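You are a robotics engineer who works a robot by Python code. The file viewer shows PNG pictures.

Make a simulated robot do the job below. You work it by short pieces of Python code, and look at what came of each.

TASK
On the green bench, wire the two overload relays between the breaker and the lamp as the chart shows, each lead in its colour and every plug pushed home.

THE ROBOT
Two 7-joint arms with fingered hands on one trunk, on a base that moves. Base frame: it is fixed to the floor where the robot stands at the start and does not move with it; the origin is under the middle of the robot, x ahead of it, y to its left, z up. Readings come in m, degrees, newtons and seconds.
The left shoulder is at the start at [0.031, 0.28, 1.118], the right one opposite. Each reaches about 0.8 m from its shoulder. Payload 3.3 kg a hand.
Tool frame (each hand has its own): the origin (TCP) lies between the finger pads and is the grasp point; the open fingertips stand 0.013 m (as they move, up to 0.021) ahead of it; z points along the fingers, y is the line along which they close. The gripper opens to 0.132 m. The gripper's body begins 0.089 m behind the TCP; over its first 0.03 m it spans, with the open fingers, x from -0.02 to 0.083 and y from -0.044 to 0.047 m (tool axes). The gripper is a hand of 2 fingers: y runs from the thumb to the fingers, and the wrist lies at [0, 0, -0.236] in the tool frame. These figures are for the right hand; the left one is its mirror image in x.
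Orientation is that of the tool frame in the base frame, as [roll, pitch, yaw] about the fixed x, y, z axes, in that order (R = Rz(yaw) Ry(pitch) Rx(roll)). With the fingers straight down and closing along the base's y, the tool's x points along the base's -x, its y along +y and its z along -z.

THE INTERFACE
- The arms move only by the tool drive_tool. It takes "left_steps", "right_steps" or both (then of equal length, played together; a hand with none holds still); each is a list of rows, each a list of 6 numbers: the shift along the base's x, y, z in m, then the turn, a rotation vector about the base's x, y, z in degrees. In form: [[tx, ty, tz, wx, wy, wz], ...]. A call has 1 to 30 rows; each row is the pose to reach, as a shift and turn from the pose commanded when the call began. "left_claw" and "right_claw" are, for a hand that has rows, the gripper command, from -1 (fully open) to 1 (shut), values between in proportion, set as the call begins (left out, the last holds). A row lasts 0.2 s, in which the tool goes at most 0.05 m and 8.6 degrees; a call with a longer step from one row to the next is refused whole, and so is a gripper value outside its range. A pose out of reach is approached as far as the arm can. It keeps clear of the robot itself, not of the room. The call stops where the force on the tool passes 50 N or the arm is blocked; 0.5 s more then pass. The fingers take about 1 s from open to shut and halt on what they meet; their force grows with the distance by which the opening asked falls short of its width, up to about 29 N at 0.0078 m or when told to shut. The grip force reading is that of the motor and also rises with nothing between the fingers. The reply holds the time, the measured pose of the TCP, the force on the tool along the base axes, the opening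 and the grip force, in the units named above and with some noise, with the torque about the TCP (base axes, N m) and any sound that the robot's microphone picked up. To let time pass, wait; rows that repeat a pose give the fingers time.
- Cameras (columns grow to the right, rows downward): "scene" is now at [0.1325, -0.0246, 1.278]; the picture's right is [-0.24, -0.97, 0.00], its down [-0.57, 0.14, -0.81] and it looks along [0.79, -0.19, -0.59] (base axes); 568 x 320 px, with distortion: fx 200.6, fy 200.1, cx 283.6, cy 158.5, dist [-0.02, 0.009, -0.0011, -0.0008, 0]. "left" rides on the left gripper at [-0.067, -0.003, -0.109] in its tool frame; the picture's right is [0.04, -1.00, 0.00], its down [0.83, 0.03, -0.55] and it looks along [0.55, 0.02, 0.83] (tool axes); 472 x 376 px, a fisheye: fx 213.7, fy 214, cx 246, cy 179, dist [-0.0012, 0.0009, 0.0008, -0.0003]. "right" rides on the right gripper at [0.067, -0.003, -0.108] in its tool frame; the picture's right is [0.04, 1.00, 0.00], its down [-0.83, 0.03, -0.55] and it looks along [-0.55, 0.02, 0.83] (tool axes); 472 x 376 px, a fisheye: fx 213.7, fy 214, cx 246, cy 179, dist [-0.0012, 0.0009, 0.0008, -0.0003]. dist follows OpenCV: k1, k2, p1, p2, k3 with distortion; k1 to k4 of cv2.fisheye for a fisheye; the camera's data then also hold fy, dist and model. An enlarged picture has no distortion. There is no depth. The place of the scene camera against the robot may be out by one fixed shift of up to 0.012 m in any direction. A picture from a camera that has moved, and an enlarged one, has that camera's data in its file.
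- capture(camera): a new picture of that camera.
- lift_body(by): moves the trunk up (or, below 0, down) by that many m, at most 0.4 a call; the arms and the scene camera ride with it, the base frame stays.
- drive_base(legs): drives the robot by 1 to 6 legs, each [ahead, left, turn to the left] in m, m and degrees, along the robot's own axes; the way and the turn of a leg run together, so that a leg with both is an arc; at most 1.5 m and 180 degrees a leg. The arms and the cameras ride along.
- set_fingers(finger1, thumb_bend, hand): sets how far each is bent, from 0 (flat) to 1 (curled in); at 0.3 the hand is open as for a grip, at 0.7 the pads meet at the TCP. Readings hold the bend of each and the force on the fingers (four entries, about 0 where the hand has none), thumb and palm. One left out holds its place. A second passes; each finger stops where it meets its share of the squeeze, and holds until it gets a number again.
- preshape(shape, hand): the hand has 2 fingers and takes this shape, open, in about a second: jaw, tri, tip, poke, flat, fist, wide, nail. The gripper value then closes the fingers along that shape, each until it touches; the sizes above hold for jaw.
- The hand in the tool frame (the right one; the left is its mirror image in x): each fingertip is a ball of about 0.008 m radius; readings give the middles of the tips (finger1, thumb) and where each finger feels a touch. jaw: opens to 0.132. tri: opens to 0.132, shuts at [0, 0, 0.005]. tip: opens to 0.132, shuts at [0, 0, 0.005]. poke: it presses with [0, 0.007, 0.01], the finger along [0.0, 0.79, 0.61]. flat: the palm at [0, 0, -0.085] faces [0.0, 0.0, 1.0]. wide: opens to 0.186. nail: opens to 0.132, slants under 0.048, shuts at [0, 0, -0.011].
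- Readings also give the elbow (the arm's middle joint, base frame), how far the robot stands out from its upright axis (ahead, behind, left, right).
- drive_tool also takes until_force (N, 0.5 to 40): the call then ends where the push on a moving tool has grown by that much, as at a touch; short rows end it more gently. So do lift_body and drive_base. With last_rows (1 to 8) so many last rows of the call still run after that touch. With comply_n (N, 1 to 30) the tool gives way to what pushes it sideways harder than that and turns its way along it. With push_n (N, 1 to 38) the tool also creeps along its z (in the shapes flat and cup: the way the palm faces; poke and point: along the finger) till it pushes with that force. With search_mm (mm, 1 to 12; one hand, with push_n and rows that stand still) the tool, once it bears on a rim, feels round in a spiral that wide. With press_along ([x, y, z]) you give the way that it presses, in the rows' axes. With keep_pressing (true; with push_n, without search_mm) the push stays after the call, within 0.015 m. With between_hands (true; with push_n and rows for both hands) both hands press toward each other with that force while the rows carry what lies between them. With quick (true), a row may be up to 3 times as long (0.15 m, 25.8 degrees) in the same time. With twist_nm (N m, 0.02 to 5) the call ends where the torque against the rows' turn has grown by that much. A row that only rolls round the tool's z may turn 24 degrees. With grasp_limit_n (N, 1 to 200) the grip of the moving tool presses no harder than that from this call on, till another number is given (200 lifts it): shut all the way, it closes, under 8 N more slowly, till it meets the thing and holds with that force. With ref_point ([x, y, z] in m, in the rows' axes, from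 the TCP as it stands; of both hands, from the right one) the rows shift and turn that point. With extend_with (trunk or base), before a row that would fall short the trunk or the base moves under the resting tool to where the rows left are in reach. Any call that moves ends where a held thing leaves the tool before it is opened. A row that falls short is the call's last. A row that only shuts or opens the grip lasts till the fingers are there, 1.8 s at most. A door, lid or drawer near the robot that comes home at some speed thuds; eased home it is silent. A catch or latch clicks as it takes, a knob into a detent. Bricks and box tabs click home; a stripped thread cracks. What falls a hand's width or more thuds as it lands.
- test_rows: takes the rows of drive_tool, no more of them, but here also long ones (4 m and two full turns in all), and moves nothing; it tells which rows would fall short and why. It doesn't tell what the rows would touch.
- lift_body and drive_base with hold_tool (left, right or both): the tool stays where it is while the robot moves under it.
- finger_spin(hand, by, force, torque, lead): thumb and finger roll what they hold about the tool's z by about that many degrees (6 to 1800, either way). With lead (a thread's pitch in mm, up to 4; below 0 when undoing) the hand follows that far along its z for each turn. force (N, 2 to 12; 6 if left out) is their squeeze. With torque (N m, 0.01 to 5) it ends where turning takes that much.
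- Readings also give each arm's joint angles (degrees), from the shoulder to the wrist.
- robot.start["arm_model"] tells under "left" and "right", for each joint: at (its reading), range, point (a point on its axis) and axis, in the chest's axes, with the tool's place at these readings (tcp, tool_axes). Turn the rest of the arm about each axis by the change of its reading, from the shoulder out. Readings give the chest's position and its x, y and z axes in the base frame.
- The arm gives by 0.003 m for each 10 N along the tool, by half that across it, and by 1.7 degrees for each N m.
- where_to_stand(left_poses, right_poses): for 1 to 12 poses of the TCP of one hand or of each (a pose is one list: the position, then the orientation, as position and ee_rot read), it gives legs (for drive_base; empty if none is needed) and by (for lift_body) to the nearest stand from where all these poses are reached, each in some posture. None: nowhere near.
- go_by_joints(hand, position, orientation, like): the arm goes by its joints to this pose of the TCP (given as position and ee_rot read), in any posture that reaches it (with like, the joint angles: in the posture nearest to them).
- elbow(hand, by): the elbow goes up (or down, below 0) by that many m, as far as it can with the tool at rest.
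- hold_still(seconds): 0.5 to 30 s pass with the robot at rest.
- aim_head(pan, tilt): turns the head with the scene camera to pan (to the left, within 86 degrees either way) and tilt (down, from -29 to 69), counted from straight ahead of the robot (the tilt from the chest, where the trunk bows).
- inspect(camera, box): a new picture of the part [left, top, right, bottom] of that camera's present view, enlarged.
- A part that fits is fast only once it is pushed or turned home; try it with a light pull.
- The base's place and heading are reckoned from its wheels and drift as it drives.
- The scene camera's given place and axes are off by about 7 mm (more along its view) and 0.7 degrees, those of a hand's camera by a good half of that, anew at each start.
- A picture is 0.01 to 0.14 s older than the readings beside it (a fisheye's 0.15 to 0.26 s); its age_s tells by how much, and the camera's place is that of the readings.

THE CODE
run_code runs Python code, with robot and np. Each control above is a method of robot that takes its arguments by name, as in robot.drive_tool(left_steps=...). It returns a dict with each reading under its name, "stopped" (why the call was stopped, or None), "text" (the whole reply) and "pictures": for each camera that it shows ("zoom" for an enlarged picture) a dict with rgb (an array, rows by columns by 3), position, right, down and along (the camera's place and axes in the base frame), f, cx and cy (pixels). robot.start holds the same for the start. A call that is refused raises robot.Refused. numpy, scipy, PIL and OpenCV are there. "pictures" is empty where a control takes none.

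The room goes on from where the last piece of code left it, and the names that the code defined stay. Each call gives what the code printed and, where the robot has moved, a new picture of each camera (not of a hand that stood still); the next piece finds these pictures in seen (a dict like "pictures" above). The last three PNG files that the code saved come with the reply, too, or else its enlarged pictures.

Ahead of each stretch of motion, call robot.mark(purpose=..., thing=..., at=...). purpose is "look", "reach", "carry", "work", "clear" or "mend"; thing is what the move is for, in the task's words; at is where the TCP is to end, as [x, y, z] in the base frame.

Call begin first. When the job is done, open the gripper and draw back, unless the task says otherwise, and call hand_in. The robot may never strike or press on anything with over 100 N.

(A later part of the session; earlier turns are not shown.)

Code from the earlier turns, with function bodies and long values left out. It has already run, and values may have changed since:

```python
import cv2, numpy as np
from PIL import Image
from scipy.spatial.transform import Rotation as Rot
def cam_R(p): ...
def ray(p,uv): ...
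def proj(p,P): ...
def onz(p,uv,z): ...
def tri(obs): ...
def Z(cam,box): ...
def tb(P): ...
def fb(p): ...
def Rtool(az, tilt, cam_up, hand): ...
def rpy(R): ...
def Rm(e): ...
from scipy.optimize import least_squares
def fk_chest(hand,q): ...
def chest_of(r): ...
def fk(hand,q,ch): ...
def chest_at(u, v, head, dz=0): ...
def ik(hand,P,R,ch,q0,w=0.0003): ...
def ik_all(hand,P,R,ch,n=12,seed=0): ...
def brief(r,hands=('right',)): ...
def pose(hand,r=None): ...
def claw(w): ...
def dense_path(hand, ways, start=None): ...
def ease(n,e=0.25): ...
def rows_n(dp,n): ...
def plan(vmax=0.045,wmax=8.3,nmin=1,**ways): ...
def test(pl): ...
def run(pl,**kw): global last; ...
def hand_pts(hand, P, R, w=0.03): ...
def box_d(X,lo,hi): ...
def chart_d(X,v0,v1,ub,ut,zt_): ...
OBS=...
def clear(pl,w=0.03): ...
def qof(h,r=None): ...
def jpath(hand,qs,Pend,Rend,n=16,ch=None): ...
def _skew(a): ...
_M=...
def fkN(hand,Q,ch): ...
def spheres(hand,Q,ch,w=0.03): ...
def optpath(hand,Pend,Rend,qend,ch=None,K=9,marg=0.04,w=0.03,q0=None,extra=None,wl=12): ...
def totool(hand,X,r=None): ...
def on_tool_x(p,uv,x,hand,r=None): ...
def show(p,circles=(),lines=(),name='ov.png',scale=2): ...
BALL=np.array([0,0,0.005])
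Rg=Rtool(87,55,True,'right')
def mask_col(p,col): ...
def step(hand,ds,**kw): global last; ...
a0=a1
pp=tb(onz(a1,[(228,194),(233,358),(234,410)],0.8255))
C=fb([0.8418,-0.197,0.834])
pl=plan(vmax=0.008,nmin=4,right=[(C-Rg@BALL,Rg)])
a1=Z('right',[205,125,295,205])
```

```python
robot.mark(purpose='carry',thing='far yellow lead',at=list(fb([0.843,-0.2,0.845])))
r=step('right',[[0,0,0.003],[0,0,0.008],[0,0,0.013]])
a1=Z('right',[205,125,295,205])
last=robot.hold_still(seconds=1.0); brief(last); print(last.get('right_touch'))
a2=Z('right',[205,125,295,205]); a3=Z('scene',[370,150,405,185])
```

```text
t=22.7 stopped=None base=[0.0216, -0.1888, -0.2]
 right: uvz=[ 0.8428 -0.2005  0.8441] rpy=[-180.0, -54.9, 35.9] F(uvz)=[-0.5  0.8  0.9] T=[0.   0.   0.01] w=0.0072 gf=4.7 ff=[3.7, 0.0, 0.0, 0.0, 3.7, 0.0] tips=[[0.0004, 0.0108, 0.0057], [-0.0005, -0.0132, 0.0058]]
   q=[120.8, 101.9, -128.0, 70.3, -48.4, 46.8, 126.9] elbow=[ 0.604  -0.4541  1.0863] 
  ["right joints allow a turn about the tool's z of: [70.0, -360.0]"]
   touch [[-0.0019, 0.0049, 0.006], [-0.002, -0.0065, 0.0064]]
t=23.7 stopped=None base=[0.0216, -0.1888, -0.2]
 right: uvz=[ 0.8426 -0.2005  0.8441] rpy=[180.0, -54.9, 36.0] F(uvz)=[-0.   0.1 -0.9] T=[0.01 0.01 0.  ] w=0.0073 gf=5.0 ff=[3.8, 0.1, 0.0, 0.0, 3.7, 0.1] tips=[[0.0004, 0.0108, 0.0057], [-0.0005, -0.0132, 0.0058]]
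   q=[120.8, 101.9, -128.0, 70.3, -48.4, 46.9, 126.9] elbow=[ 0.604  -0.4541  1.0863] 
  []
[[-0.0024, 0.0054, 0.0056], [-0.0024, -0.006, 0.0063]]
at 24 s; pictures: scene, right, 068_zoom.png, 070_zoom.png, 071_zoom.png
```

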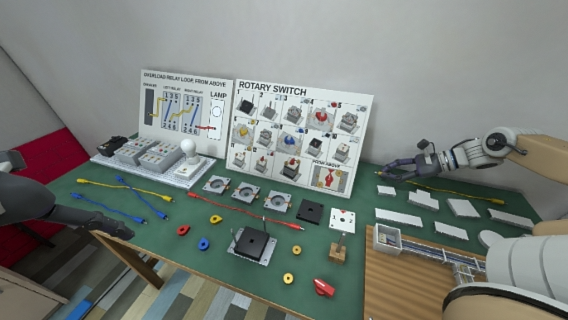

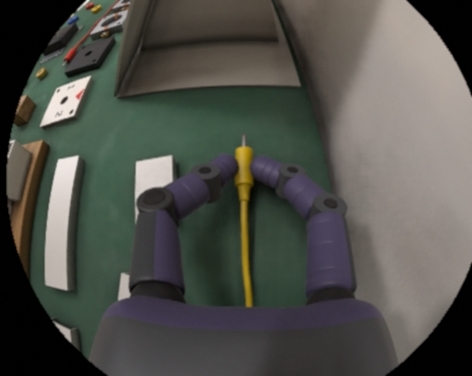

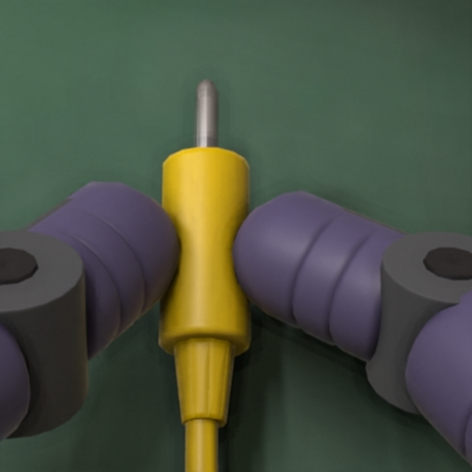

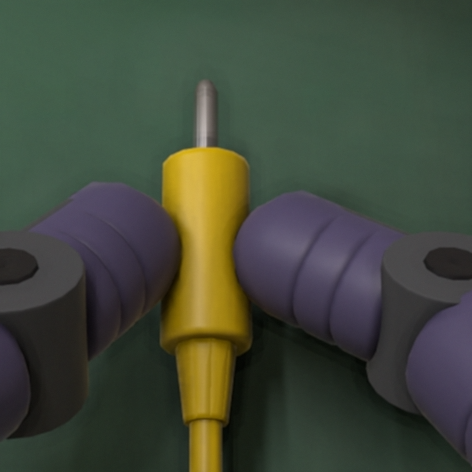

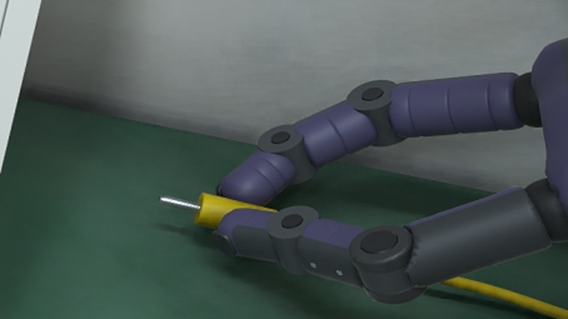

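```python
print('far plug',tb(onz(seen['scene'],(505,201),0.826)))
zz=Z('scene',[120,240,190,310])
OBS['bench']=lambda X:box_d(X,[0.383,-0.61,0.7],[0.92,0.82,0.820])
def hand_pts(hand,P,R,w=0.012):
    s=1 if hand=='right' else -1
    y=w/2+0.008
    L_=[([0,sg*y,0.005],0.009) for sg in(1,-1)]+[([0,sg*(y+0.013),-0.015],0.012) for sg in(1,-1)]+[([0,sg*(y+0.027),-0.041],0.014) for sg in(1,-1)]+[([0,sg*0.028,-0.1],0.022) for sg in(1,-1)]
    L_+=[([s*0.067,0,-0.108],0.022),([s*0.035,0,-0.115],0.015),([0,0,-0.125],0.04),([0,0,-0.17],0.042),([0,0,-0.236],0.06)]
    return np.array([P+R@np.array(c) for c,_ in L_]),np.array([r_ for _,r_ in L_])
def best_q(hand,P,R,ch,seeds=None):
    lo,hi=_M[hand]['lim']; best=None
    sg=1 if hand=='right' else -1
    for s0 in seeds or [[110,50,-100,80,-50,50,0],[60,50,-60,70,-30,40,0],[110,50,-100,80,-50,50,sg*130],[60,40,-50,70,-30,40,sg*130],[90,30,-70,70,-50,40,-sg*90]]:
        def f(q):
            p,Rr,pts=fkN(hand,q,ch)
            return np.r_[(p[0]-P)*300,Rot.from_matrix(Rr[0]@R.T).as_rotvec()*60,((q-(lo+hi)/2)/((hi-lo)/2))**4]
        s=least_squares(f,np.array(s0,float),bounds=(lo,hi),x_scale=30,max_nfev=40)
        if best is None or s.cost<best.cost: best=s
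    q=best.x; return q,np.linalg.norm(best.fun[:3])/300,np.minimum(q-lo,hi-q).min()
need={'R L1':('right',[0.69,0.67,0.89],45,35,False),'R L3':('right',[0.69,0.64,0.89],45,35,False),'R R3':('right',[0.69,0.546,0.89],45,35,False),'R lamp':('right',[0.64,0.44,0.87],45,35,False),
'L out':('left',[0.63,0.77,0.89],-45,35,False),'L L4':('left',[0.63,0.64,0.89],-45,35,False),'L R6':('left',[0.63,0.51,0.89],-45,35,False),
'R pickY':('right',[0.49,0.70,0.832],90,55,True),'R pickB':('right',[0.447,0.66,0.832],90,55,True),'R pickB2':('right',[0.54,0.61,0.832],75,55,True),'R pickR':('right',[0.565,0.34,0.832],90,50,True),
'R hang':('right',[0.53,0.55,1.17],45,35,False),'L air':('left',[0.55,0.58,0.95],-45,35,False)}
for (u,v,dz) in [(0.13,0.6,0.0),(0.13,0.6,0.1)]:
    print(u,v,dz); ch=chest_at(u,v,0,dz)
    for n,(h,p,az,t,cu) in need.items():
        q,e,m=best_q(h,fb(p),Rtool(az,t,cu,h),ch); print('  ',n,q.round(0),round(e,4),round(m))
```

```text
far plug [ 0.8377 -0.5241  0.826 ]
0.13 0.6 0.0
   R L1 [ 98.  -7. -95.  53. -55.  -3.  17.] 0.0 16
   R L3 [ 99.  -1. -95.  62. -55.  -3.  18.] 0.0 22
   R R3 [ 99.  17. -96.  78. -54.  -3.  17.] 0.0 30
   R lamp [ 96.  40. -95. 101. -53.  -7.  14.] 0.0 31
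   L out [101.  43. -96. 105. -54.  -5.  17.] 0.0 30
   L L4 [102.  20. -98.  97. -54. -10.  31.] 0.0 30
   L R6 [101.  -5. -96.  73. -56. -10.  33.] 0.0 18
   R pickY [ 55.  13. -60.  94. -58. -11. 145.] 0.0 26
   R pickB [ 52.  22. -61. 111. -57. -14. 151.] 0.0 21
   R pickB2 [ 48.  25. -49. 104. -59. -17. 149.] 0.0 23
   R pickR [ 85.  55. -94.  77. -55.  43. 121.] 0.0 29
   R hang [149.  21. -96.  99. -63.  31.  51.] 0.0 21
   L air [ 119.    9. -101.  110.  -56.   -8.   59.] 0.0 28
0.13 0.6 0.1
   R L1 [ 79.  -9. -81.  44. -51. -18.  -5.] 0.0 14
   R L3 [ 80.  -2. -84.  54. -51. -17.  -1.] 0.0 21
   R R3 [ 81.  16. -87.  71. -50. -14.   1.] 0.0 34
   R lamp [ 74.  39. -84.  93. -48. -17.  -2.] 0.0 36
   L out [ 78.  42. -86.  99. -50. -16.   2.] 0.0 34
   L L4 [ 81.  20. -90.  90. -51. -23.  14.] 0.0 33
   L R6 [ 78.  -5. -85.  65. -53. -27.  11.] 0.0 18
   R pickY [ 44.  10. -60.  78. -51.  -9. 123.] 0.0 33
   R pickB [ 37.  19. -58.  95. -51. -13. 126.] 0.0 33
   R pickB2 [ 34.  20. -45.  89. -52. -16. 124.] 0.0 32
   R pickR [ 71.  46. -92.  60. -52.  44. 109.] 0.0 32
   R hang [137.  24. -96. 116. -59.  13.  58.] 0.0 25
   L air [ 100.    9. -102.  108.  -56.  -24.   49.] 0.0 28
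at 24 s; pictures: 073_zoom.png
```

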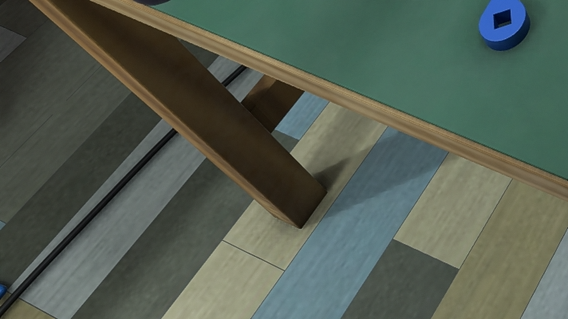

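```python
print('leg',tb(onz(zz,[(300,228),(326,190),(280,219)],0)))
def basexy(r=None):
    x,y,h=(r or last)['robot x, y, heading']; return tb([x,y,0])[:2],h+51.1
(bu,bv),hd=basexy(); print(bu,bv,hd)
def rob2bench(x,y,z):
    (bu,bv),hd=basexy(); a=np.radians(hd); return np.array([bu+x*np.cos(a)-y*np.sin(a),bv+x*np.sin(a)+y*np.cos(a),z])
P,R=pose('right'); ch=chest_of(last)
Pl=fb([0.825,-0.26,1.16]); Rl=Rtool(85,58,True,'right')
ql,e,ea=ik('right',Pl,Rl,ch,qof('right')+np.array([-10,0,20,0,0,0,0])); print(ql.round(0),e,ea)
Pc=fb(rob2bench(0.40,-0.06,1.19)); Rc=Rtool(45+hd,35,False,'right')
qc,e,m=best_q('right',Pc,Rc,ch); print(qc.round(0),e,m)
ways=[(fb([0.838,-0.225,0.98]),R),(Pl,Rl)]
pl=plan(vmax=0.04,right=ways); test(pl); clear(pl)
```

```text
leg [[0.4415 0.7577 0.    ]
 [0.4861 0.7603 0.    ]
 [0.441  0.7894 0.    ]]
0.16049630848693847 -0.10174937327603295 50.9
[ 28. 125. -31.  61. -58.  82. 141.] 1.0704670121921676e-05 0.0022977117229767098
[152.  21. -98.  95. -65.  35.  48.] 2.0927417530496933e-05 18.14392113224517
10 rows: every row is in reach
right fingertips at the last pose, as now bent (base frame): [[0.326, -0.814, 1.156], [0.313, -0.794, 1.156]]
right clear {'wall': (0.008, 0, 4), 'bench': (0.033, 0, 0)}
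at 24 s; pictures: scene
```

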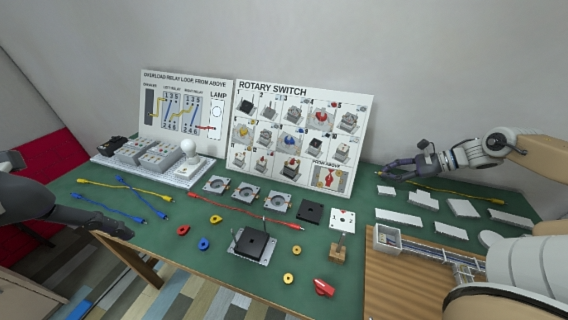

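```python
def test_ways(**ways):
    kw={}
    for h,ws in ways.items():
        P0,R0=pose(h); kw[h+'_steps']=[list(w[0]-P0)+list(np.degrees(Rot.from_matrix(w[1]@R0.T).as_rotvec())) for w in ws]
    print(robot.test_rows(**kw)['text'])
def rollpath(R0,R1,ts,sign=None):
    rv=Rot.from_matrix(R1@R0.T).as_rotvec(); a=np.linalg.norm(rv); n=rv/a
    if sign is not None and np.sign(n[2])!=sign: n=-n; a=2*np.pi-a
    return [Rot.from_rotvec(n*a*t).as_matrix()@R0 for t in ts],np.degrees(a),tb(n)
Rs,a,n=rollpath(Rl,Rc,[0.12,0.3,0.5,0.7,0.87,1],sign=1); print(a,n)
Ps=[[0.78,-0.245,1.19],[0.71,-0.2,1.205],[0.63,-0.12,1.21],[0.555,-0.02,1.205],[0.50,0.08,1.2],tb(Pc)]
ways2=[(fb(p),R_) for p,R_ in zip(Ps,Rs)]
test_ways(right=ways+ways2)
q=ql
for P_,R_ in ways2:
    q,e,ea=ik('right',P_,R_,ch,q); print(q.round(0),round(e,4),round(ea,1),tb(fk('right',q,ch)[2][3]))
```

```text
187.4971027526553 [ 0.0057 -0.7269  0.6867]
right hand would fall short: row 8 (row 8: joint 7 at its end (1 is at the shoulder); short by 0.072 m and 240.0 degrees; another posture of the arm reaches the last pose; with extend_with the robot looks for a place from which the rows are in reach)
right fingertips at the last pose, as now bent (base frame): [[0.416, -0.242, 1.185], [0.432, -0.258, 1.185]]
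[ 35. 130. -32.  71. -53.  85. 129.] 0.0 0.0 [ 0.5355 -0.4567  1.2791]
[ 45. 133. -27.  89. -46.  81. 115.] 0.0 0.0 [ 0.5062 -0.4773  1.2742]
[ 45. 131. -12. 108. -35.  71. 107.] 0.0 0.0 [ 0.508  -0.4769  1.2734]
[ 26. 137.  10. 118. -17.  59.  99.] 0.0 0.0 [ 0.5138 -0.4244  1.3267]
[  3. 147.  40. 113. -24.  48.  81.] 0.0 0.0 [ 0.5245 -0.3267  1.3724]
[-32. 147.  86. 108. -60.  28.  51.] 0.0199 8.0 [ 0.5977 -0.2221  1.3302]
at 24 s; pictures: scene
```

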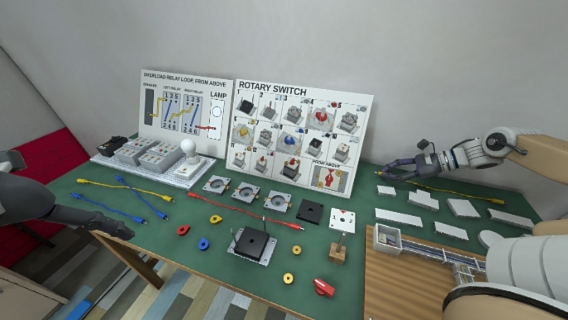

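```python
def optpath(hand,Pend,Rend,qend,ch=None,K=9,marg=0.04,w=0.012,q0=None,extra=None,wl=12,via=(),ms=14):
    ch=ch or chest_of(last); q0=qof(hand) if q0 is None else q0; lo,hi=_M[hand]['lim']
    Q0=np.array([q0+(qend-q0)*t for t in np.linspace(0,1,K+1)[1:]])
    def f(x):
        Q=np.r_[[q0],x.reshape(K,7)]
        P,R,X,rad=spheres(hand,Q,ch,w)
        res=[(P[-1]-Pend)*300,Rot.from_matrix(R[-1]@Rend.T).as_rotvec()*60,np.diff(Q,axis=0).ravel()*0.02,np.diff(Q,2,axis=0).ravel()*0.04,np.diff(P,axis=0).ravel()*wl,np.diff(P,2,axis=0).ravel()*wl]
        res.append((np.maximum(0,Q[1:]-(hi-ms))+np.maximum(0,lo+ms-Q[1:])).ravel()*0.1)
        for k,Pv,wv in via: res.append(tb(P[k]-Pv)*wv)
        Xi=X[1:-1].reshape(-1,3);ri=np.tile(rad,K-1)
        for n,g in list(OBS.items())+list((extra or {}).items()): res.append(np.maximum(0,marg-(g(Xi)-ri))*60)
        return np.concatenate(res)
    s=least_squares(f,np.clip(Q0,lo+.5,hi-.5).ravel(),bounds=(np.tile(lo,K),np.tile(hi,K)),x_scale=20,max_nfev=40)
    return s.x.reshape(K,7),s.cost
for dz in (0.0,0.1,0.2):
    ch1=(ch[0]+[0,0,dz],ch[1]); qc,e,m=best_q('right',Pc,Rc,ch1)
    Q,c=optpath('right',Pc,Rc,qc,ch=ch1,K=10,marg=0.025,via=[(3,fb([0.82,-0.24,1.15]),np.array([80,15,80])),(1,fb([0.835,-0.21,0.95+dz*0.65]),np.array([80,15,10])),(5,fb([0.7,-0.15,1.2]),np.array([20,10,80])),(7,fb([0.7,-0.15,1.2]),np.array([0,0,80]))])
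    print(dz,c);Pq,Rq,_=fkN('right',Q,ch1)
    for q,p,R_ in zip(Q,Pq,Rq): print(q.round(0),tb(p),'z',tb(R_[:,2]).round(2),'pin',tb(R_@[0.574,0,0.819]).round(2))
```

```text
0.0 6.691584472319729
[ 125.  111. -116.   72.  -54.   58.  119.] [ 0.8359 -0.2025  0.9529] z [ 0.08  0.97 -0.24] pin [-0.01  0.93  0.36]
[ 131.  113. -105.   72.  -57.   64.  111.] [ 0.8334 -0.2048  1.0588] z [0.06 1.   0.02] pin [-0.18  0.82  0.54]
[136. 110. -98.  74. -59.  67. 103.] [ 0.8178 -0.1988  1.1472] z [-0.02  0.99  0.17] pin [-0.39  0.73  0.56]
[139. 106. -96.  79. -63.  69.  95.] [ 0.7695 -0.164   1.1846] z [-0.21  0.97  0.14] pin [-0.61  0.65  0.45]
[140.  98. -95.  86. -67.  70.  88.] [ 0.712  -0.1166  1.1998] z [-0.41  0.91  0.  ] pin [-0.81  0.54  0.24]
[142.  87. -96.  91. -68.  67.  80.] [ 0.6601 -0.0605  1.2025] z [-0.53  0.82 -0.22] pin [-0.92  0.39 -0.05]
[144.  72. -97.  94. -68.  62.  72.] [ 0.6102 -0.0023  1.2001] z [-0.55  0.7  -0.46] pin [-0.89  0.21 -0.39]
[146.  55. -98.  96. -67.  55.  64.] [0.5607 0.0559 1.1973] z [-0.45  0.6  -0.67] pin [-0.7   0.05 -0.71]
[150.  38. -99.  97. -65.  46.  56.] [0.5106 0.1137 1.1939] z [-0.27  0.55 -0.79] pin [-0.38 -0.03 -0.92]
[ 153.   21. -100.   96.  -62.   36.   49.] [0.4594 0.1707 1.19  ] z [-0.06  0.57 -0.82] pin [-0. -0. -1.]
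0.1 5.232542572554854
[ 123.  109. -117.   73.  -54.   53.  120.] [ 0.8357 -0.2051  1.0167] z [ 0.08  0.93 -0.36] pin [0.01 0.97 0.24]
[ 125.  113. -108.   75.  -57.   56.  113.] [ 0.8325 -0.2068  1.0873] z [ 0.1   0.98 -0.19] pin [-0.08  0.92  0.38]
[ 127.  114. -100.   78.  -61.   58.  106.] [ 0.8179 -0.1984  1.1485] z [ 0.05  0.99 -0.09] pin [-0.24  0.87  0.43]
[127. 111. -96.  86. -65.  60.  98.] [ 0.7702 -0.1621  1.1815] z [-0.12  0.99 -0.1 ] pin [-0.48  0.8   0.35]
[128. 104. -93.  94. -69.  60.  91.] [ 0.7128 -0.1142  1.1994] z [-0.33  0.92 -0.21] pin [-0.72  0.67  0.17]
[129.  92. -92. 101. -70.  56.  84.] [ 0.6614 -0.0583  1.2025] z [-0.46  0.79 -0.4 ] pin [-0.88  0.47 -0.12]
[130.  77. -92. 107. -70.  50.  77.] [ 0.6119 -0.0006  1.2001] z [-0.47  0.64 -0.6 ] pin [-0.87  0.22 -0.45]
[132.  60. -91. 111. -68.  41.  70.] [0.5625 0.0574 1.1969] z [-0.37  0.54 -0.76] pin [-0.67  0.01 -0.75]
[135.  43. -91. 113. -66.  29.  63.] [0.512  0.1148 1.1934] z [-0.21  0.51 -0.83] pin [-0.35 -0.07 -0.94]
[137.  26. -92. 114. -64.  16.  56.] [0.4594 0.1707 1.19  ] z [-0.06  0.57 -0.82] pin [-0. -0. -1.]
0.2 4.422569720163897
[ 120.  107. -120.   73.  -53.   48.  120.] [ 0.8354 -0.207   1.0805] z [ 0.07  0.87 -0.49] pin [0.02 0.99 0.1 ]
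[ 120.  110. -112.   76.  -57.   47.  113.] [ 0.832  -0.2085  1.116 ] z [ 0.1   0.9  -0.42] pin [-0.04  0.99  0.16]
[ 119.  112. -105.   81.  -61.   47.  106.] [ 0.8179 -0.1987  1.1499] z [ 0.07  0.92 -0.39] pin [-0.16  0.97  0.17]
[ 118.  110. -100.   90.  -66.   48.   99.] [ 0.7706 -0.1609  1.1783] z [-0.09  0.91 -0.4 ] pin [-0.41  0.91  0.11]
[118. 103. -96.  99. -69.  48.  92.] [ 0.7135 -0.1122  1.199 ] z [-0.28  0.84 -0.47] pin [-0.67  0.74 -0.03]
[118.  91. -93. 108. -70.  44.  85.] [ 0.6625 -0.0565  1.2027] z [-0.39  0.69 -0.61] pin [-0.84  0.47 -0.28]
[119.  76. -92. 115. -69.  36.  78.] [0.6133 0.001  1.2001] z [-0.38  0.54 -0.75] pin [-0.81  0.16 -0.56]
[119.  59. -91. 120. -67.  26.  72.] [0.5639 0.0589 1.1961] z [-0.29  0.46 -0.84] pin [-0.6  -0.05 -0.8 ]
[120.  43. -91. 123. -66.  13.  65.] [0.5128 0.116  1.1924] z [-0.16  0.48 -0.86] pin [-0.3  -0.1  -0.95]
[121.  27. -92. 124. -65.  -2.  58.] [0.4594 0.1707 1.19  ] z [-0.06  0.57 -0.82] pin [-0. -0. -1.]
at 24 s; pictures: none, as the robot has not moved
```

```python
robot.mark(purpose='carry',thing='far yellow lead',at=list(Pc))
last=robot.lift_body(by=0.1); brief(last); print(last.get('right_touch'))
ch=chest_of(last); qc,e,m=best_q('right',Pc,Rc,ch)
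Q,c=optpath('right',Pc,Rc,qc,K=10,marg=0.025,via=[(3,fb([0.82,-0.24,1.15]),np.array([80,15,80])),(1,fb([0.833,-0.21,1.015]),np.array([80,15,10])),(5,fb([0.7,-0.15,1.2]),np.array([20,10,80])),(7,fb([0.7,-0.15,1.2]),np.array([0,0,80]))])
ways=jpath('right',Q,Pc,Rc,n=20)
pl=plan(right=ways,vmax=0.04); 
def sub(pl,i0,i1):
    out={}
    for h,p in pl.items():
        P0,R0=pose(h) if i0==0 else (p['P'][i0-1],p['R'][i0-1])
        Ps,Rs=p['P'][i0:i1],p['R'][i0:i1]
        out[h]=dict(P=Ps,R=Rs,rows=np.c_[Ps-P0,np.degrees((Rot.from_matrix(Rs)*Rot.from_matrix(R0).inv()).as_rotvec())])
    return out
print(len(pl['right']['rows'])); print(pl['right']['rows'][-4:]); clear(pl,0.008)
test(sub(pl,0,30))
```

```text
t=25.4 stopped=None base=[0.0216, -0.1888, -0.2]
 right: uvz=[ 0.8442 -0.2018  0.9426] rpy=[-179.9, -54.9, 35.8] F(uvz)=[ 0.5 -0.5  0. ] T=[-0.01 -0.02  0.01] w=0.0073 gf=4.7 ff=[3.8, 0.0, 0.1, 0.0, 3.8, 0.1] tips=[[0.0004, 0.0108, 0.0057], [-0.0005, -0.0132, 0.0058]]
   q=[79.4, 99.1, -105.6, 73.7, -21.6, 51.9, 144.5] elbow=[ 0.6074 -0.4571  1.2157] 
  []
[[-0.0025, 0.0054, 0.0059], [-0.0018, -0.0053, 0.0061]]
29
[[   0.046     0.5104    0.2487  -92.3282  -83.0742  127.2723]
 [   0.0471    0.5204    0.2482   94.2073   82.6947 -127.0388]
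 [   0.0478    0.5281    0.2477   93.8718   80.86   -124.4856]
 [   0.0483    0.5335    0.2474   93.6132   79.5858 -122.7084]]
right clear {'wall': (0.02, 0, 4)}
29 rows: right hand would fall short: row 27 (row 27: joint 5, 7 at its end (1 is at the shoulder); short by 0.007 m and 240.0 degrees; another posture of the arm reaches the last pose; with extend_with the robot looks for a place from which the rows are in reach)
right fingertips at the last pose, as now bent (base frame): [[0.416, -0.24, 1.186], [0.432, -0.256, 1.186]]
at 26 s; pictures: scene, right, left
```

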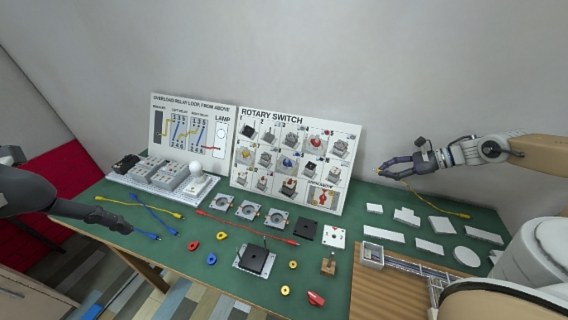

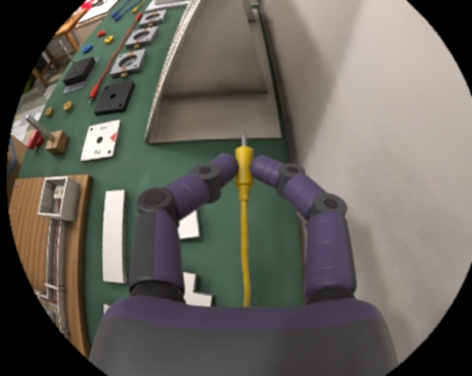

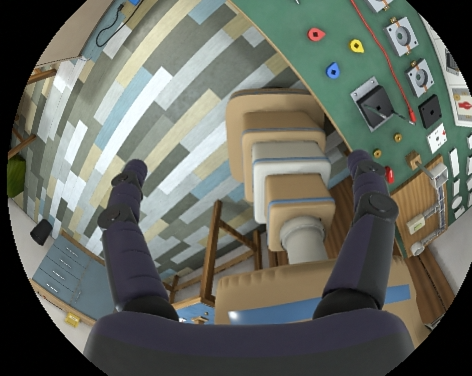

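```python
def unwrap(rows):
    rows=np.array(rows); prev=np.zeros(3)
    for r_ in rows:
        a=np.linalg.norm(r_[3:])
        if a>90:
            alt=r_[3:]*(1-360/a)
            if np.linalg.norm(alt-prev)<np.linalg.norm(r_[3:]-prev): r_[3:]=alt
        prev=r_[3:].copy()
    return rows
def test(pl):
    r=robot.test_rows(**{h+'_steps':unwrap(p['rows']).round(5).tolist() for h,p in pl.items()}); print(len(list(pl.values())[0]['rows']),'rows:',r['text'].split('\n')[0:2]); return 'every row is in reach' in r['text']
def run(pl,**kw):
    global last
    last=robot.drive_tool(**{h+'_steps':unwrap(p['rows']).round(5).tolist() for h,p in pl.items()},**kw)
    brief(last,tuple(pl.keys()))
    for h in pl: print('   touch',h,last.get(h+'_touch'))
    return last
b0=Z('scene',[370,140,490,235])
ok=test(pl); print(tb(pl['right']['P'])[:14])
full=pl
if ok:
    r=run(sub(full,0,10))
    b1=Z('scene',[360,20,520,235])
```

```text
29 rows: ['every row is in reach', 'right fingertips at the last pose, as now bent (base frame): [[0.416, -0.24, 1.186], [0.432, -0.256, 1.186]]']
[[ 0.8411 -0.2033  0.9608]
 [ 0.8378 -0.2049  0.9855]
 [ 0.8357 -0.2066  1.017 ]
 [ 0.8341 -0.2076  1.0541]
 [ 0.8315 -0.207   1.0933]
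 [ 0.8259 -0.2038  1.1303]
 [ 0.8089 -0.191   1.1577]
 [ 0.783  -0.1712  1.1752]
 [ 0.7551 -0.1492  1.1867]
 [ 0.7283 -0.1265  1.1951]
 [ 0.7034 -0.1041  1.1999]
 [ 0.6811 -0.0814  1.2017]
 [ 0.6618 -0.0581  1.2017]
 [ 0.6432 -0.0367  1.2014]]
t=28.3 stopped=None base=[0.0216, -0.1888, -0.2]
 right: uvz=[ 0.7316 -0.1236  1.1945] rpy=[102.5, -39.6, 136.5] F(uvz)=[ 0.  -0.4 -0.9] T=[-0.    0.03 -0.01] w=0.0068 gf=4.7 ff=[3.3, 0.0, 0.1, 0.0, 3.4, 0.0] tips=[[0.0004, 0.0108, 0.0057], [-0.0005, -0.0132, 0.0058]]
   q=[79.5, 111.1, -75.3, 97.8, -16.9, 67.0, 119.3] elbow=[ 0.5613 -0.4947  1.2406] 
  ["right joints allow a turn about the tool's z of: [70.0, -340.0]"]
   touch right [[-0.0009, 0.0055, 0.0069], [-0.0014, -0.0063, 0.0059]]
at 28 s; pictures: scene, right, 081_zoom.png, 084_zoom.png
```

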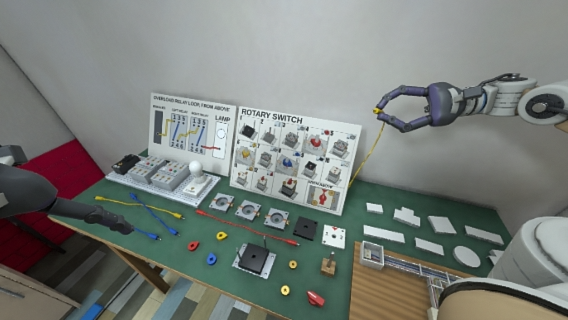

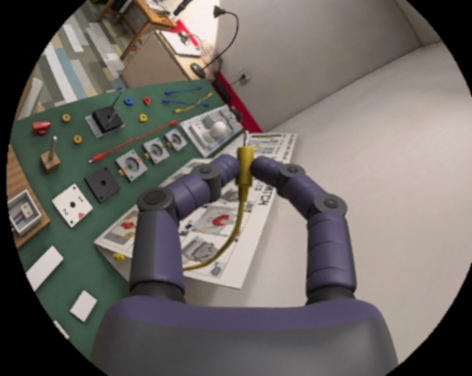

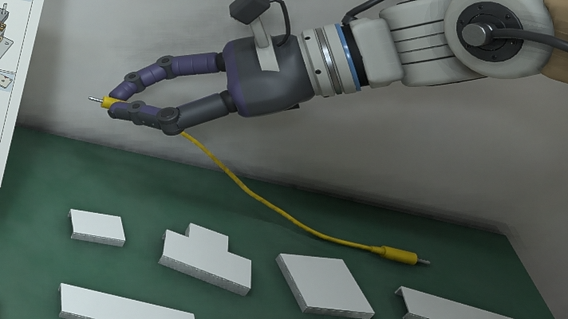

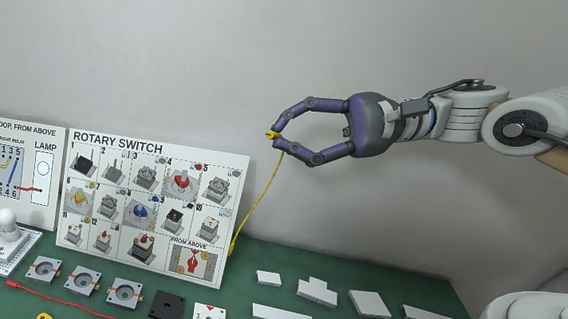

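```python
b1=Z('scene',[325,95,415,205]); b2=Z('right',[85,120,285,300])
```

```text
at 30 s; pictures: 086_zoom.png, 087_zoom.png
```

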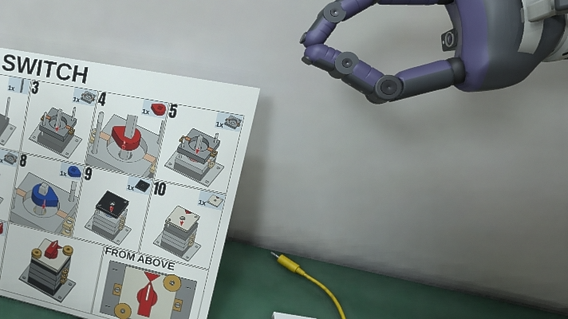

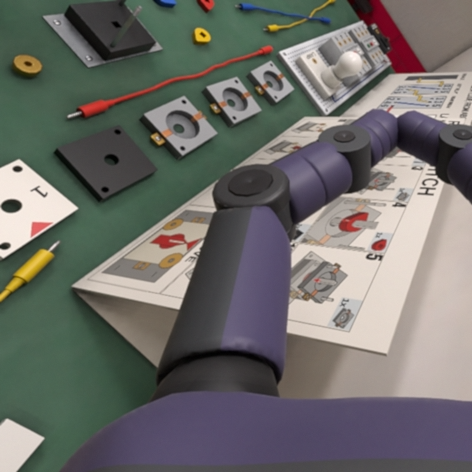

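```python
c0=robot.capture(camera='scene'); print(c0['text'])
b1=Z('scene',[315,160,445,275]); b2=Z('right',[30,180,200,350])
Image.fromarray(c0['pictures']['scene']['rgb']).resize((1136,640),Image.BICUBIC).save('s.png')
Image.fromarray(b1['rgb']).resize((1136,640),Image.BICUBIC).save('s1.png')
Image.fromarray(b2['rgb']).save('s2.png')
```

```text
taken
at 30 s; pictures: s.png, s1.png, s2.png
```

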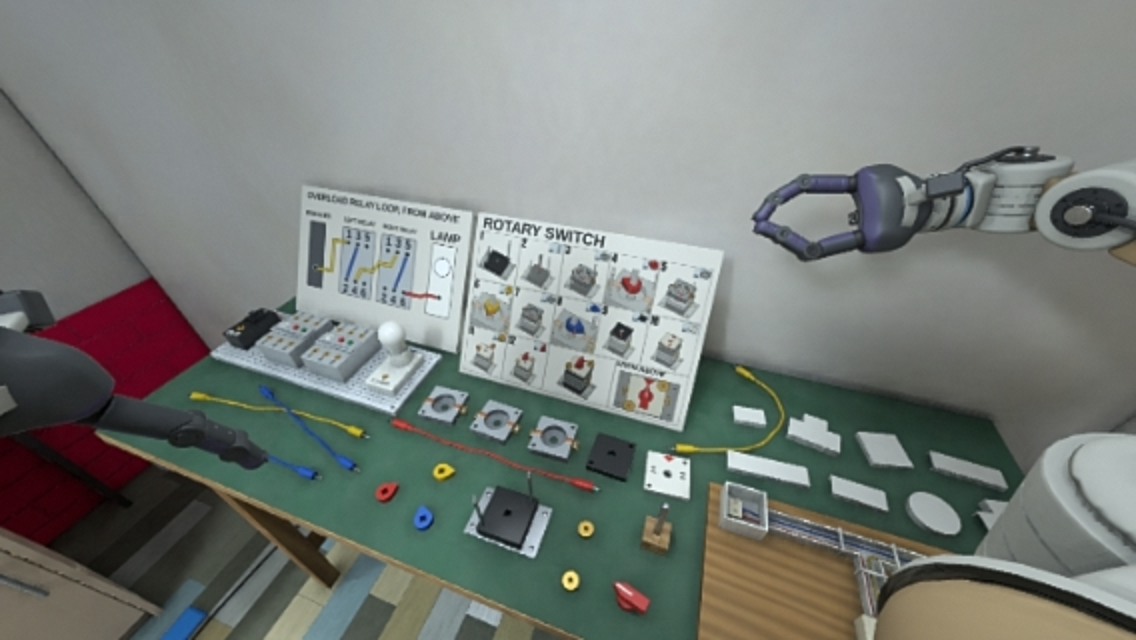

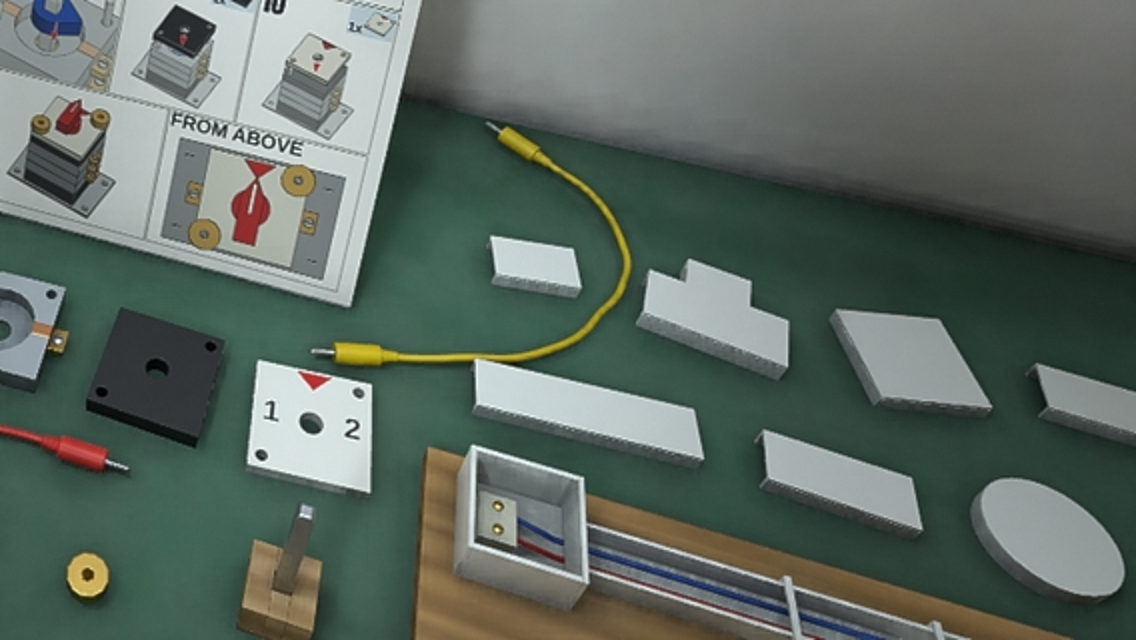

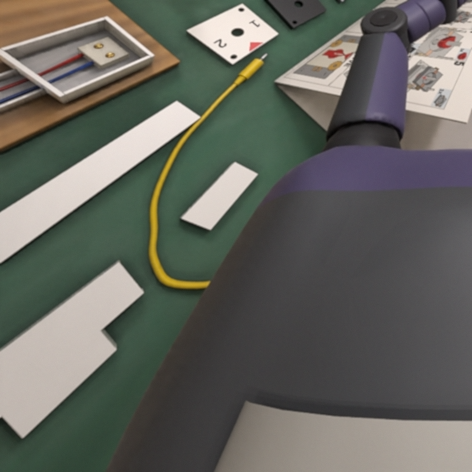

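```python
b1=Z('scene',[322,205,372,245]); b2=Z('right',[85,225,135,275])
robot.mark(purpose='mend',thing='the dropped yellow lead',at=list(fb([0.675,-0.11,0.83])))
last=robot.preshape(shape='nail',hand='right'); brief(last)
b3=Z('scene',[360,60,470,160])
```

```text
t=30.5 stopped=None base=[0.0216, -0.1888, -0.2]
 right: uvz=[ 0.7318 -0.1257  1.1941] rpy=[102.5, -39.7, 136.5] F(uvz)=[-0.7  0.3 -0.2] T=[-0.01 -0.    0.  ] w=0.1221 gf=0.1 ff=[0.0, 0.0, 0.1, 0.0, 0.1, 0.0] tips=[[0.0001, 0.0696, 0.0063], [0.0001, -0.0722, 0.0051]]
   q=[79.5, 111.1, -75.3, 97.7, -16.9, 67.1, 119.4] elbow=[ 0.5613 -0.4947  1.2406] 
  []
at 31 s; pictures: scene, right, 091_zoom.png, 092_zoom.png, 094_zoom.png
```

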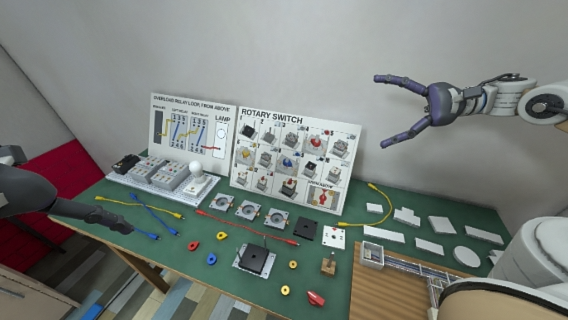

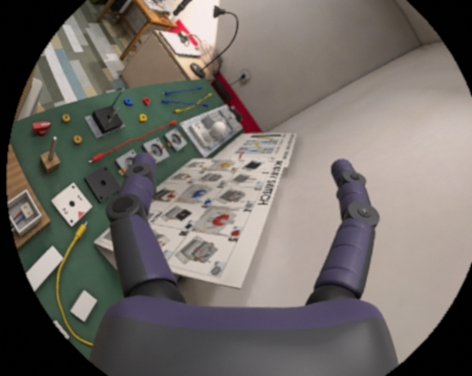

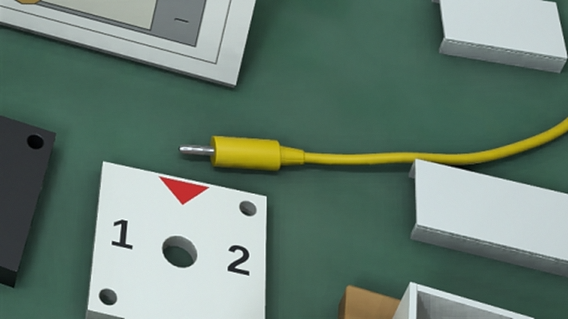

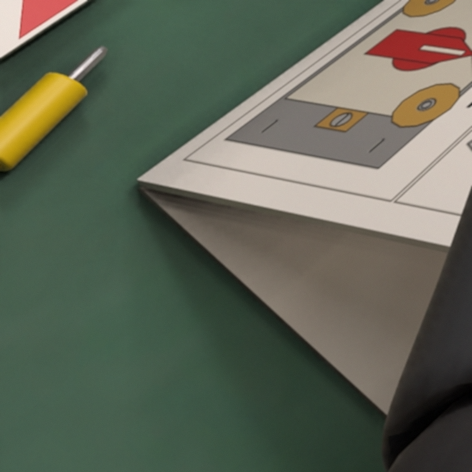

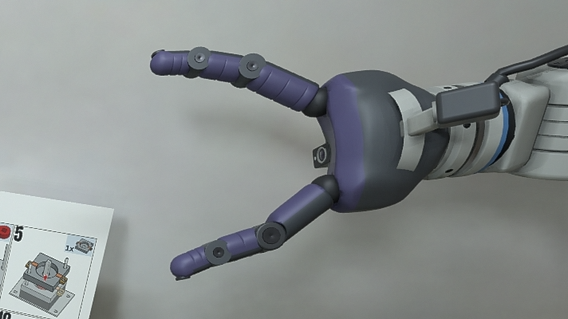

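```python
ZT=0.821
b4=Z('right',[60,205,110,255])
for n,a,b,z in [('tip',(180,149),(104,51),ZT+.0055),('front',(213,151),(66,88),ZT+.0055),('chartcorner',(235,87),(137,184),ZT+.002)]:
    X,res=tri([(b1,a),(b2,b)]); print(n,tb(X),res,tb(onz(b1,a,z)),tb(onz(b2,b,z)))
print('rear,relief',tb(onz(b1,[(279,155),(304,157)],ZT+.0055)))
print('plate',tb(onz(b1,[(103,162),(268,196)],ZT+.004)))
print('cover',tb(onz(b1,[(416,160),(568,192)],ZT+.01)))
```

```text
tip [ 0.6715 -0.0799  0.8209] [0.0016 0.0016] [ 0.6664 -0.081   0.8265] [ 0.6726 -0.0804  0.8265]
front [ 0.6753 -0.0928  0.8202] [0.0014 0.0014] [ 0.6698 -0.0935  0.8265] [ 0.6763 -0.0935  0.8265]
chartcorner [ 0.711  -0.0974  0.8184] [0.0018 0.0018] [ 0.7062 -0.0985  0.823 ] [ 0.7118 -0.0971  0.823 ]
rear,relief [[ 0.6766 -0.1184  0.8265]
 [ 0.6789 -0.1278  0.8265]]
plate [[ 0.6515 -0.0531  0.825 ]
 [ 0.6577 -0.1163  0.825 ]]
cover [[ 0.6887 -0.1688  0.831 ]
 [ 0.6933 -0.2245  0.831 ]]
at 31 s; pictures: 096_zoom.png
```

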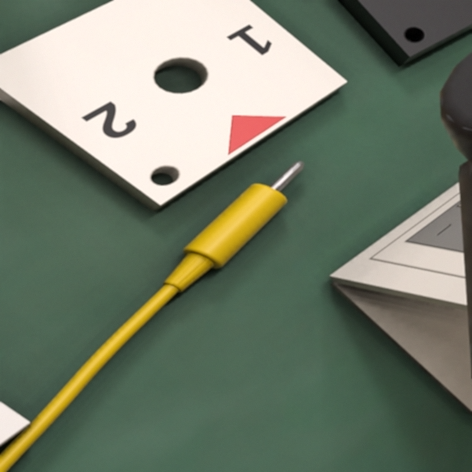

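```python
OBS['chart2']=lambda X:chart_d(X,-0.099,0.33,0.7115,0.868,1.072)
Rg=Rtool(-87,0,True,'right'); Pg=fb([0.679,-0.113,0.868]); ch=chest_of(last)
qg,e,m=best_q('right',Pg,Rg,ch); print(qg.round(0),e,m)
Q,c=optpath('right',Pg,Rg,qg,marg=0.03,w=0.04); print(c,Q.round(0))
ways=jpath('right',Q,Pg,Rg,n=18); pl=plan(right=ways); clear(pl,0.04); print(tb(pl['right']['P'][::3]))
if test(pl):
    r=run(pl,right_claw=claw(0.022),grasp_limit_n=200)
    a1=Z('right',[170,110,320,260]); a3=Z('scene',[305,175,385,245])
```

```text
[ 106.   64. -121.  114.  -71.   -1.    6.] 2.797763145600125e-05 12.766058218659396
1.565359182291865 [[  83.  111.  -80.  100.  -26.   62.  107.]
 [  88.  109.  -84.  102.  -35.   56.   94.]
 [  92.  108.  -88.  104.  -43.   50.   82.]
 [  96.  105.  -93.  105.  -50.   42.   69.]
 [ 100.  100.  -97.  106.  -57.   34.   56.]
 [ 104.   94. -102.  107.  -62.   26.   44.]
 [ 106.   86. -108.  109.  -67.   17.   31.]
 [ 107.   76. -115.  111.  -70.    8.   18.]
 [ 107.   64. -122.  114.  -71.   -1.    6.]]
right clear {'bench': (0.034, 20, 0), 'chart2': (0.019, 20, 5), 'trunking': (0.033, 20, 2)}
[[ 0.73   -0.1226  1.175 ]
 [ 0.7178 -0.1102  1.0784]
 [ 0.7061 -0.104   1.0059]
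 [ 0.697  -0.1025  0.9564]
 [ 0.6898 -0.1041  0.9197]
 [ 0.6839 -0.1079  0.8908]
 [ 0.6801 -0.1118  0.873 ]]
21 rows: ['every row is in reach', 'right fingertips at the last pose, as now bent (base frame): [[0.287, -0.542, 0.863], [0.386, -0.651, 0.864]]']
t=35.2 stopped=None base=[0.0216, -0.1888, -0.2]
 right: uvz=[ 0.6738 -0.1142  0.8696] rpy=[179.7, 0.1, -137.8] F(uvz)=[ 0.1 -0.2 -0.4] T=[ 0.04 -0.    0.  ] w=0.021 gf=0.0 ff=[0.1, 0.1, 0.0, 0.0, 0.0, 0.1] tips=[[0.0002, 0.0194, -0.0108], [0.0007, -0.0193, -0.0107]]
   q=[82.3, 67.9, -88.8, 114.4, -84.8, -5.8, 4.2] elbow=[ 0.6789 -0.3124  1.1997] 
  ["right joints allow a turn about the tool's z of: [160.0, -170.0]"]
   touch right None
at 35 s; pictures: scene, right, 099_zoom.png, 100_zoom.png
```

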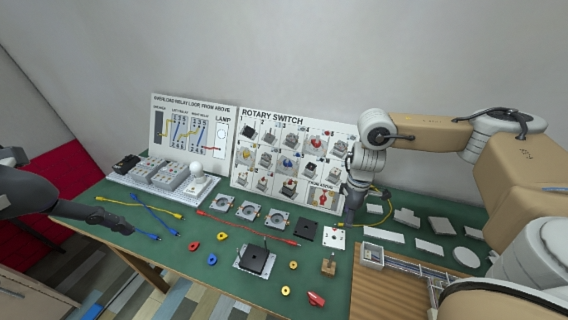

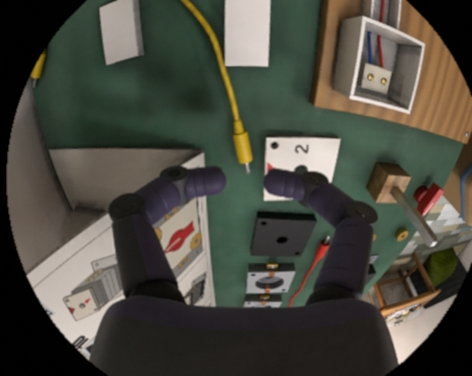

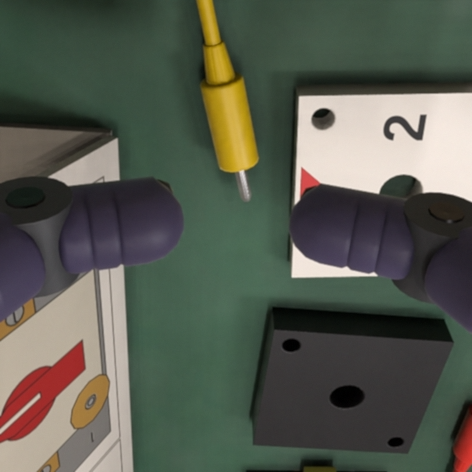

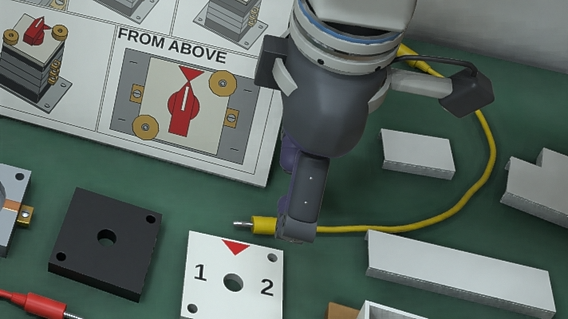

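```python
P,R=pose('right')
pp=tb(onz(a1,[(246,199),(239,167),(222,86),(214,46)],ZT+.0055)); print(pp)
print('plate',tb(onz(a1,[(298,96),(291,277)],ZT+.006)))
print('chart',tb(onz(a1,[(118,138),(130,470)],ZT+.002)))
print('joints',on_tool_x(seen['right'],[(171,172),(125,206),(314,178),(362,213)],0.011,'right'))
print('tips',on_tool_x(a1,[(184,222),(290,225)],0.0,'right'))
show(a1,[(P+R@t,0.008) for t in np.array(last['right_fingertips'])],name='o1.png')
a4=Z('right',[200,155,300,215])
```

```text
[[ 0.6691 -0.0855  0.8265]
 [ 0.6722 -0.096   0.8265]
 [ 0.679  -0.1196  0.8265]
 [ 0.6818 -0.1299  0.8265]]
plate [[ 0.6589 -0.1189  0.827 ]
 [ 0.6518 -0.058   0.827 ]]
chart [[ 0.7067 -0.1     0.823 ]
 [ 0.7034  0.0556  0.823 ]]
joints [[ 0.011  -0.0382 -0.0214]
 [ 0.011  -0.0513 -0.0489]
 [ 0.011   0.0333 -0.0224]
 [ 0.011   0.049  -0.0486]]
tips [[ 0.     -0.0108 -0.0118]
 [ 0.      0.0095 -0.0116]]
at 35 s; pictures: o1.png
```

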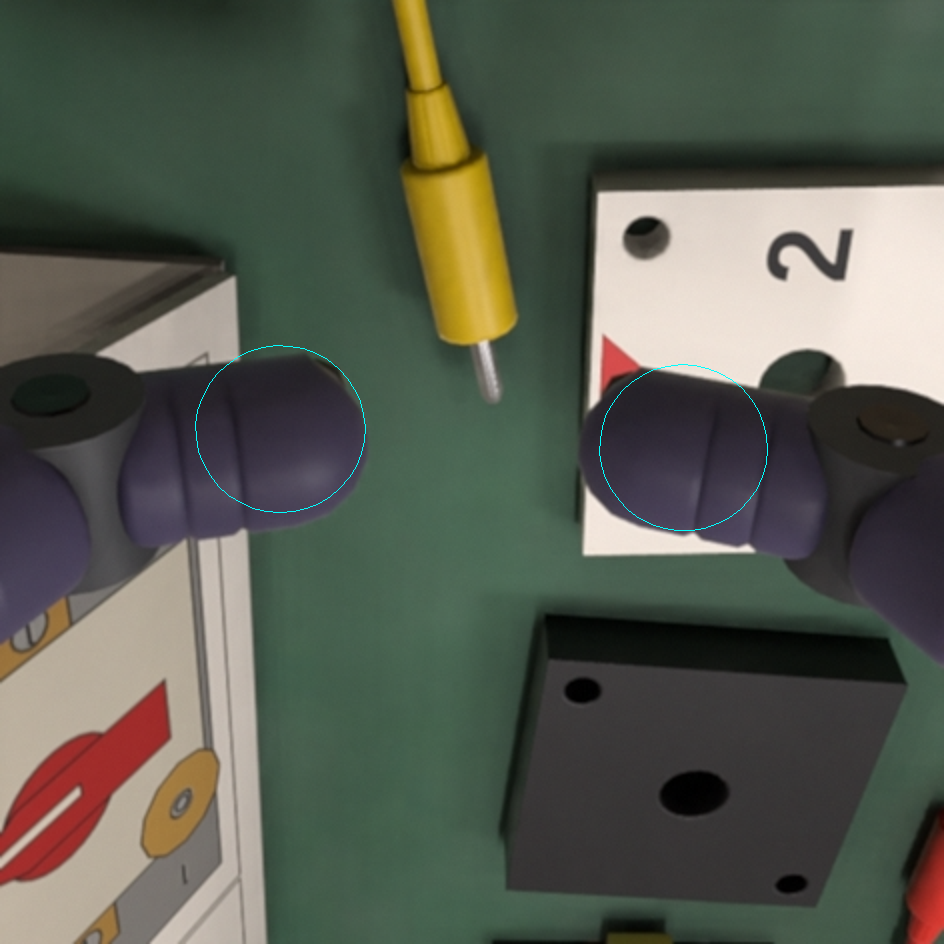

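```python
OBS['chart2']=lambda X:chart_d(X,-0.100,0.33,0.7067,0.868,1.072)
Rg=Rtool(-95,0,True,'right')
pl=plan(vmax=0.015,right=[(fb([0.682,-0.114,0.832]),Rg)])
if test(pl):
    r=run(pl)
    a1=Z('right',[190,125,310,225])
    print(tb(onz(a1,[(236,236)],ZT+.0055)))
```

```text
3 rows: ['every row is in reach', 'right fingertips at the last pose, as now bent (base frame): [[0.331, -0.587, 0.843], [0.352, -0.618, 0.843]]']
t=36.2 stopped=None base=[0.0216, -0.1888, -0.2]
 right: uvz=[ 0.6833 -0.1136  0.8322] rpy=[180.0, -0.1, -146.3] F(uvz)=[-0.7 -0.4  0.2] T=[ 0.01 -0.01  0.01] w=0.021 gf=0.0 ff=[0.1, 0.1, 0.1, 0.0, 0.1, 0.0] tips=[[0.0002, 0.0194, -0.0108], [0.0007, -0.0193, -0.0107]]
   q=[86.2, 66.3, -102.1, 109.7, -74.9, -7.6, 8.9] elbow=[ 0.6805 -0.3055  1.1971] 
  ["right joints allow a turn about the tool's z of: [160.0, -180.0]"]
   touch right None
[ 0.6793 -0.1067  0.8265]
at 36 s; pictures: scene, right, 105_zoom.png
```

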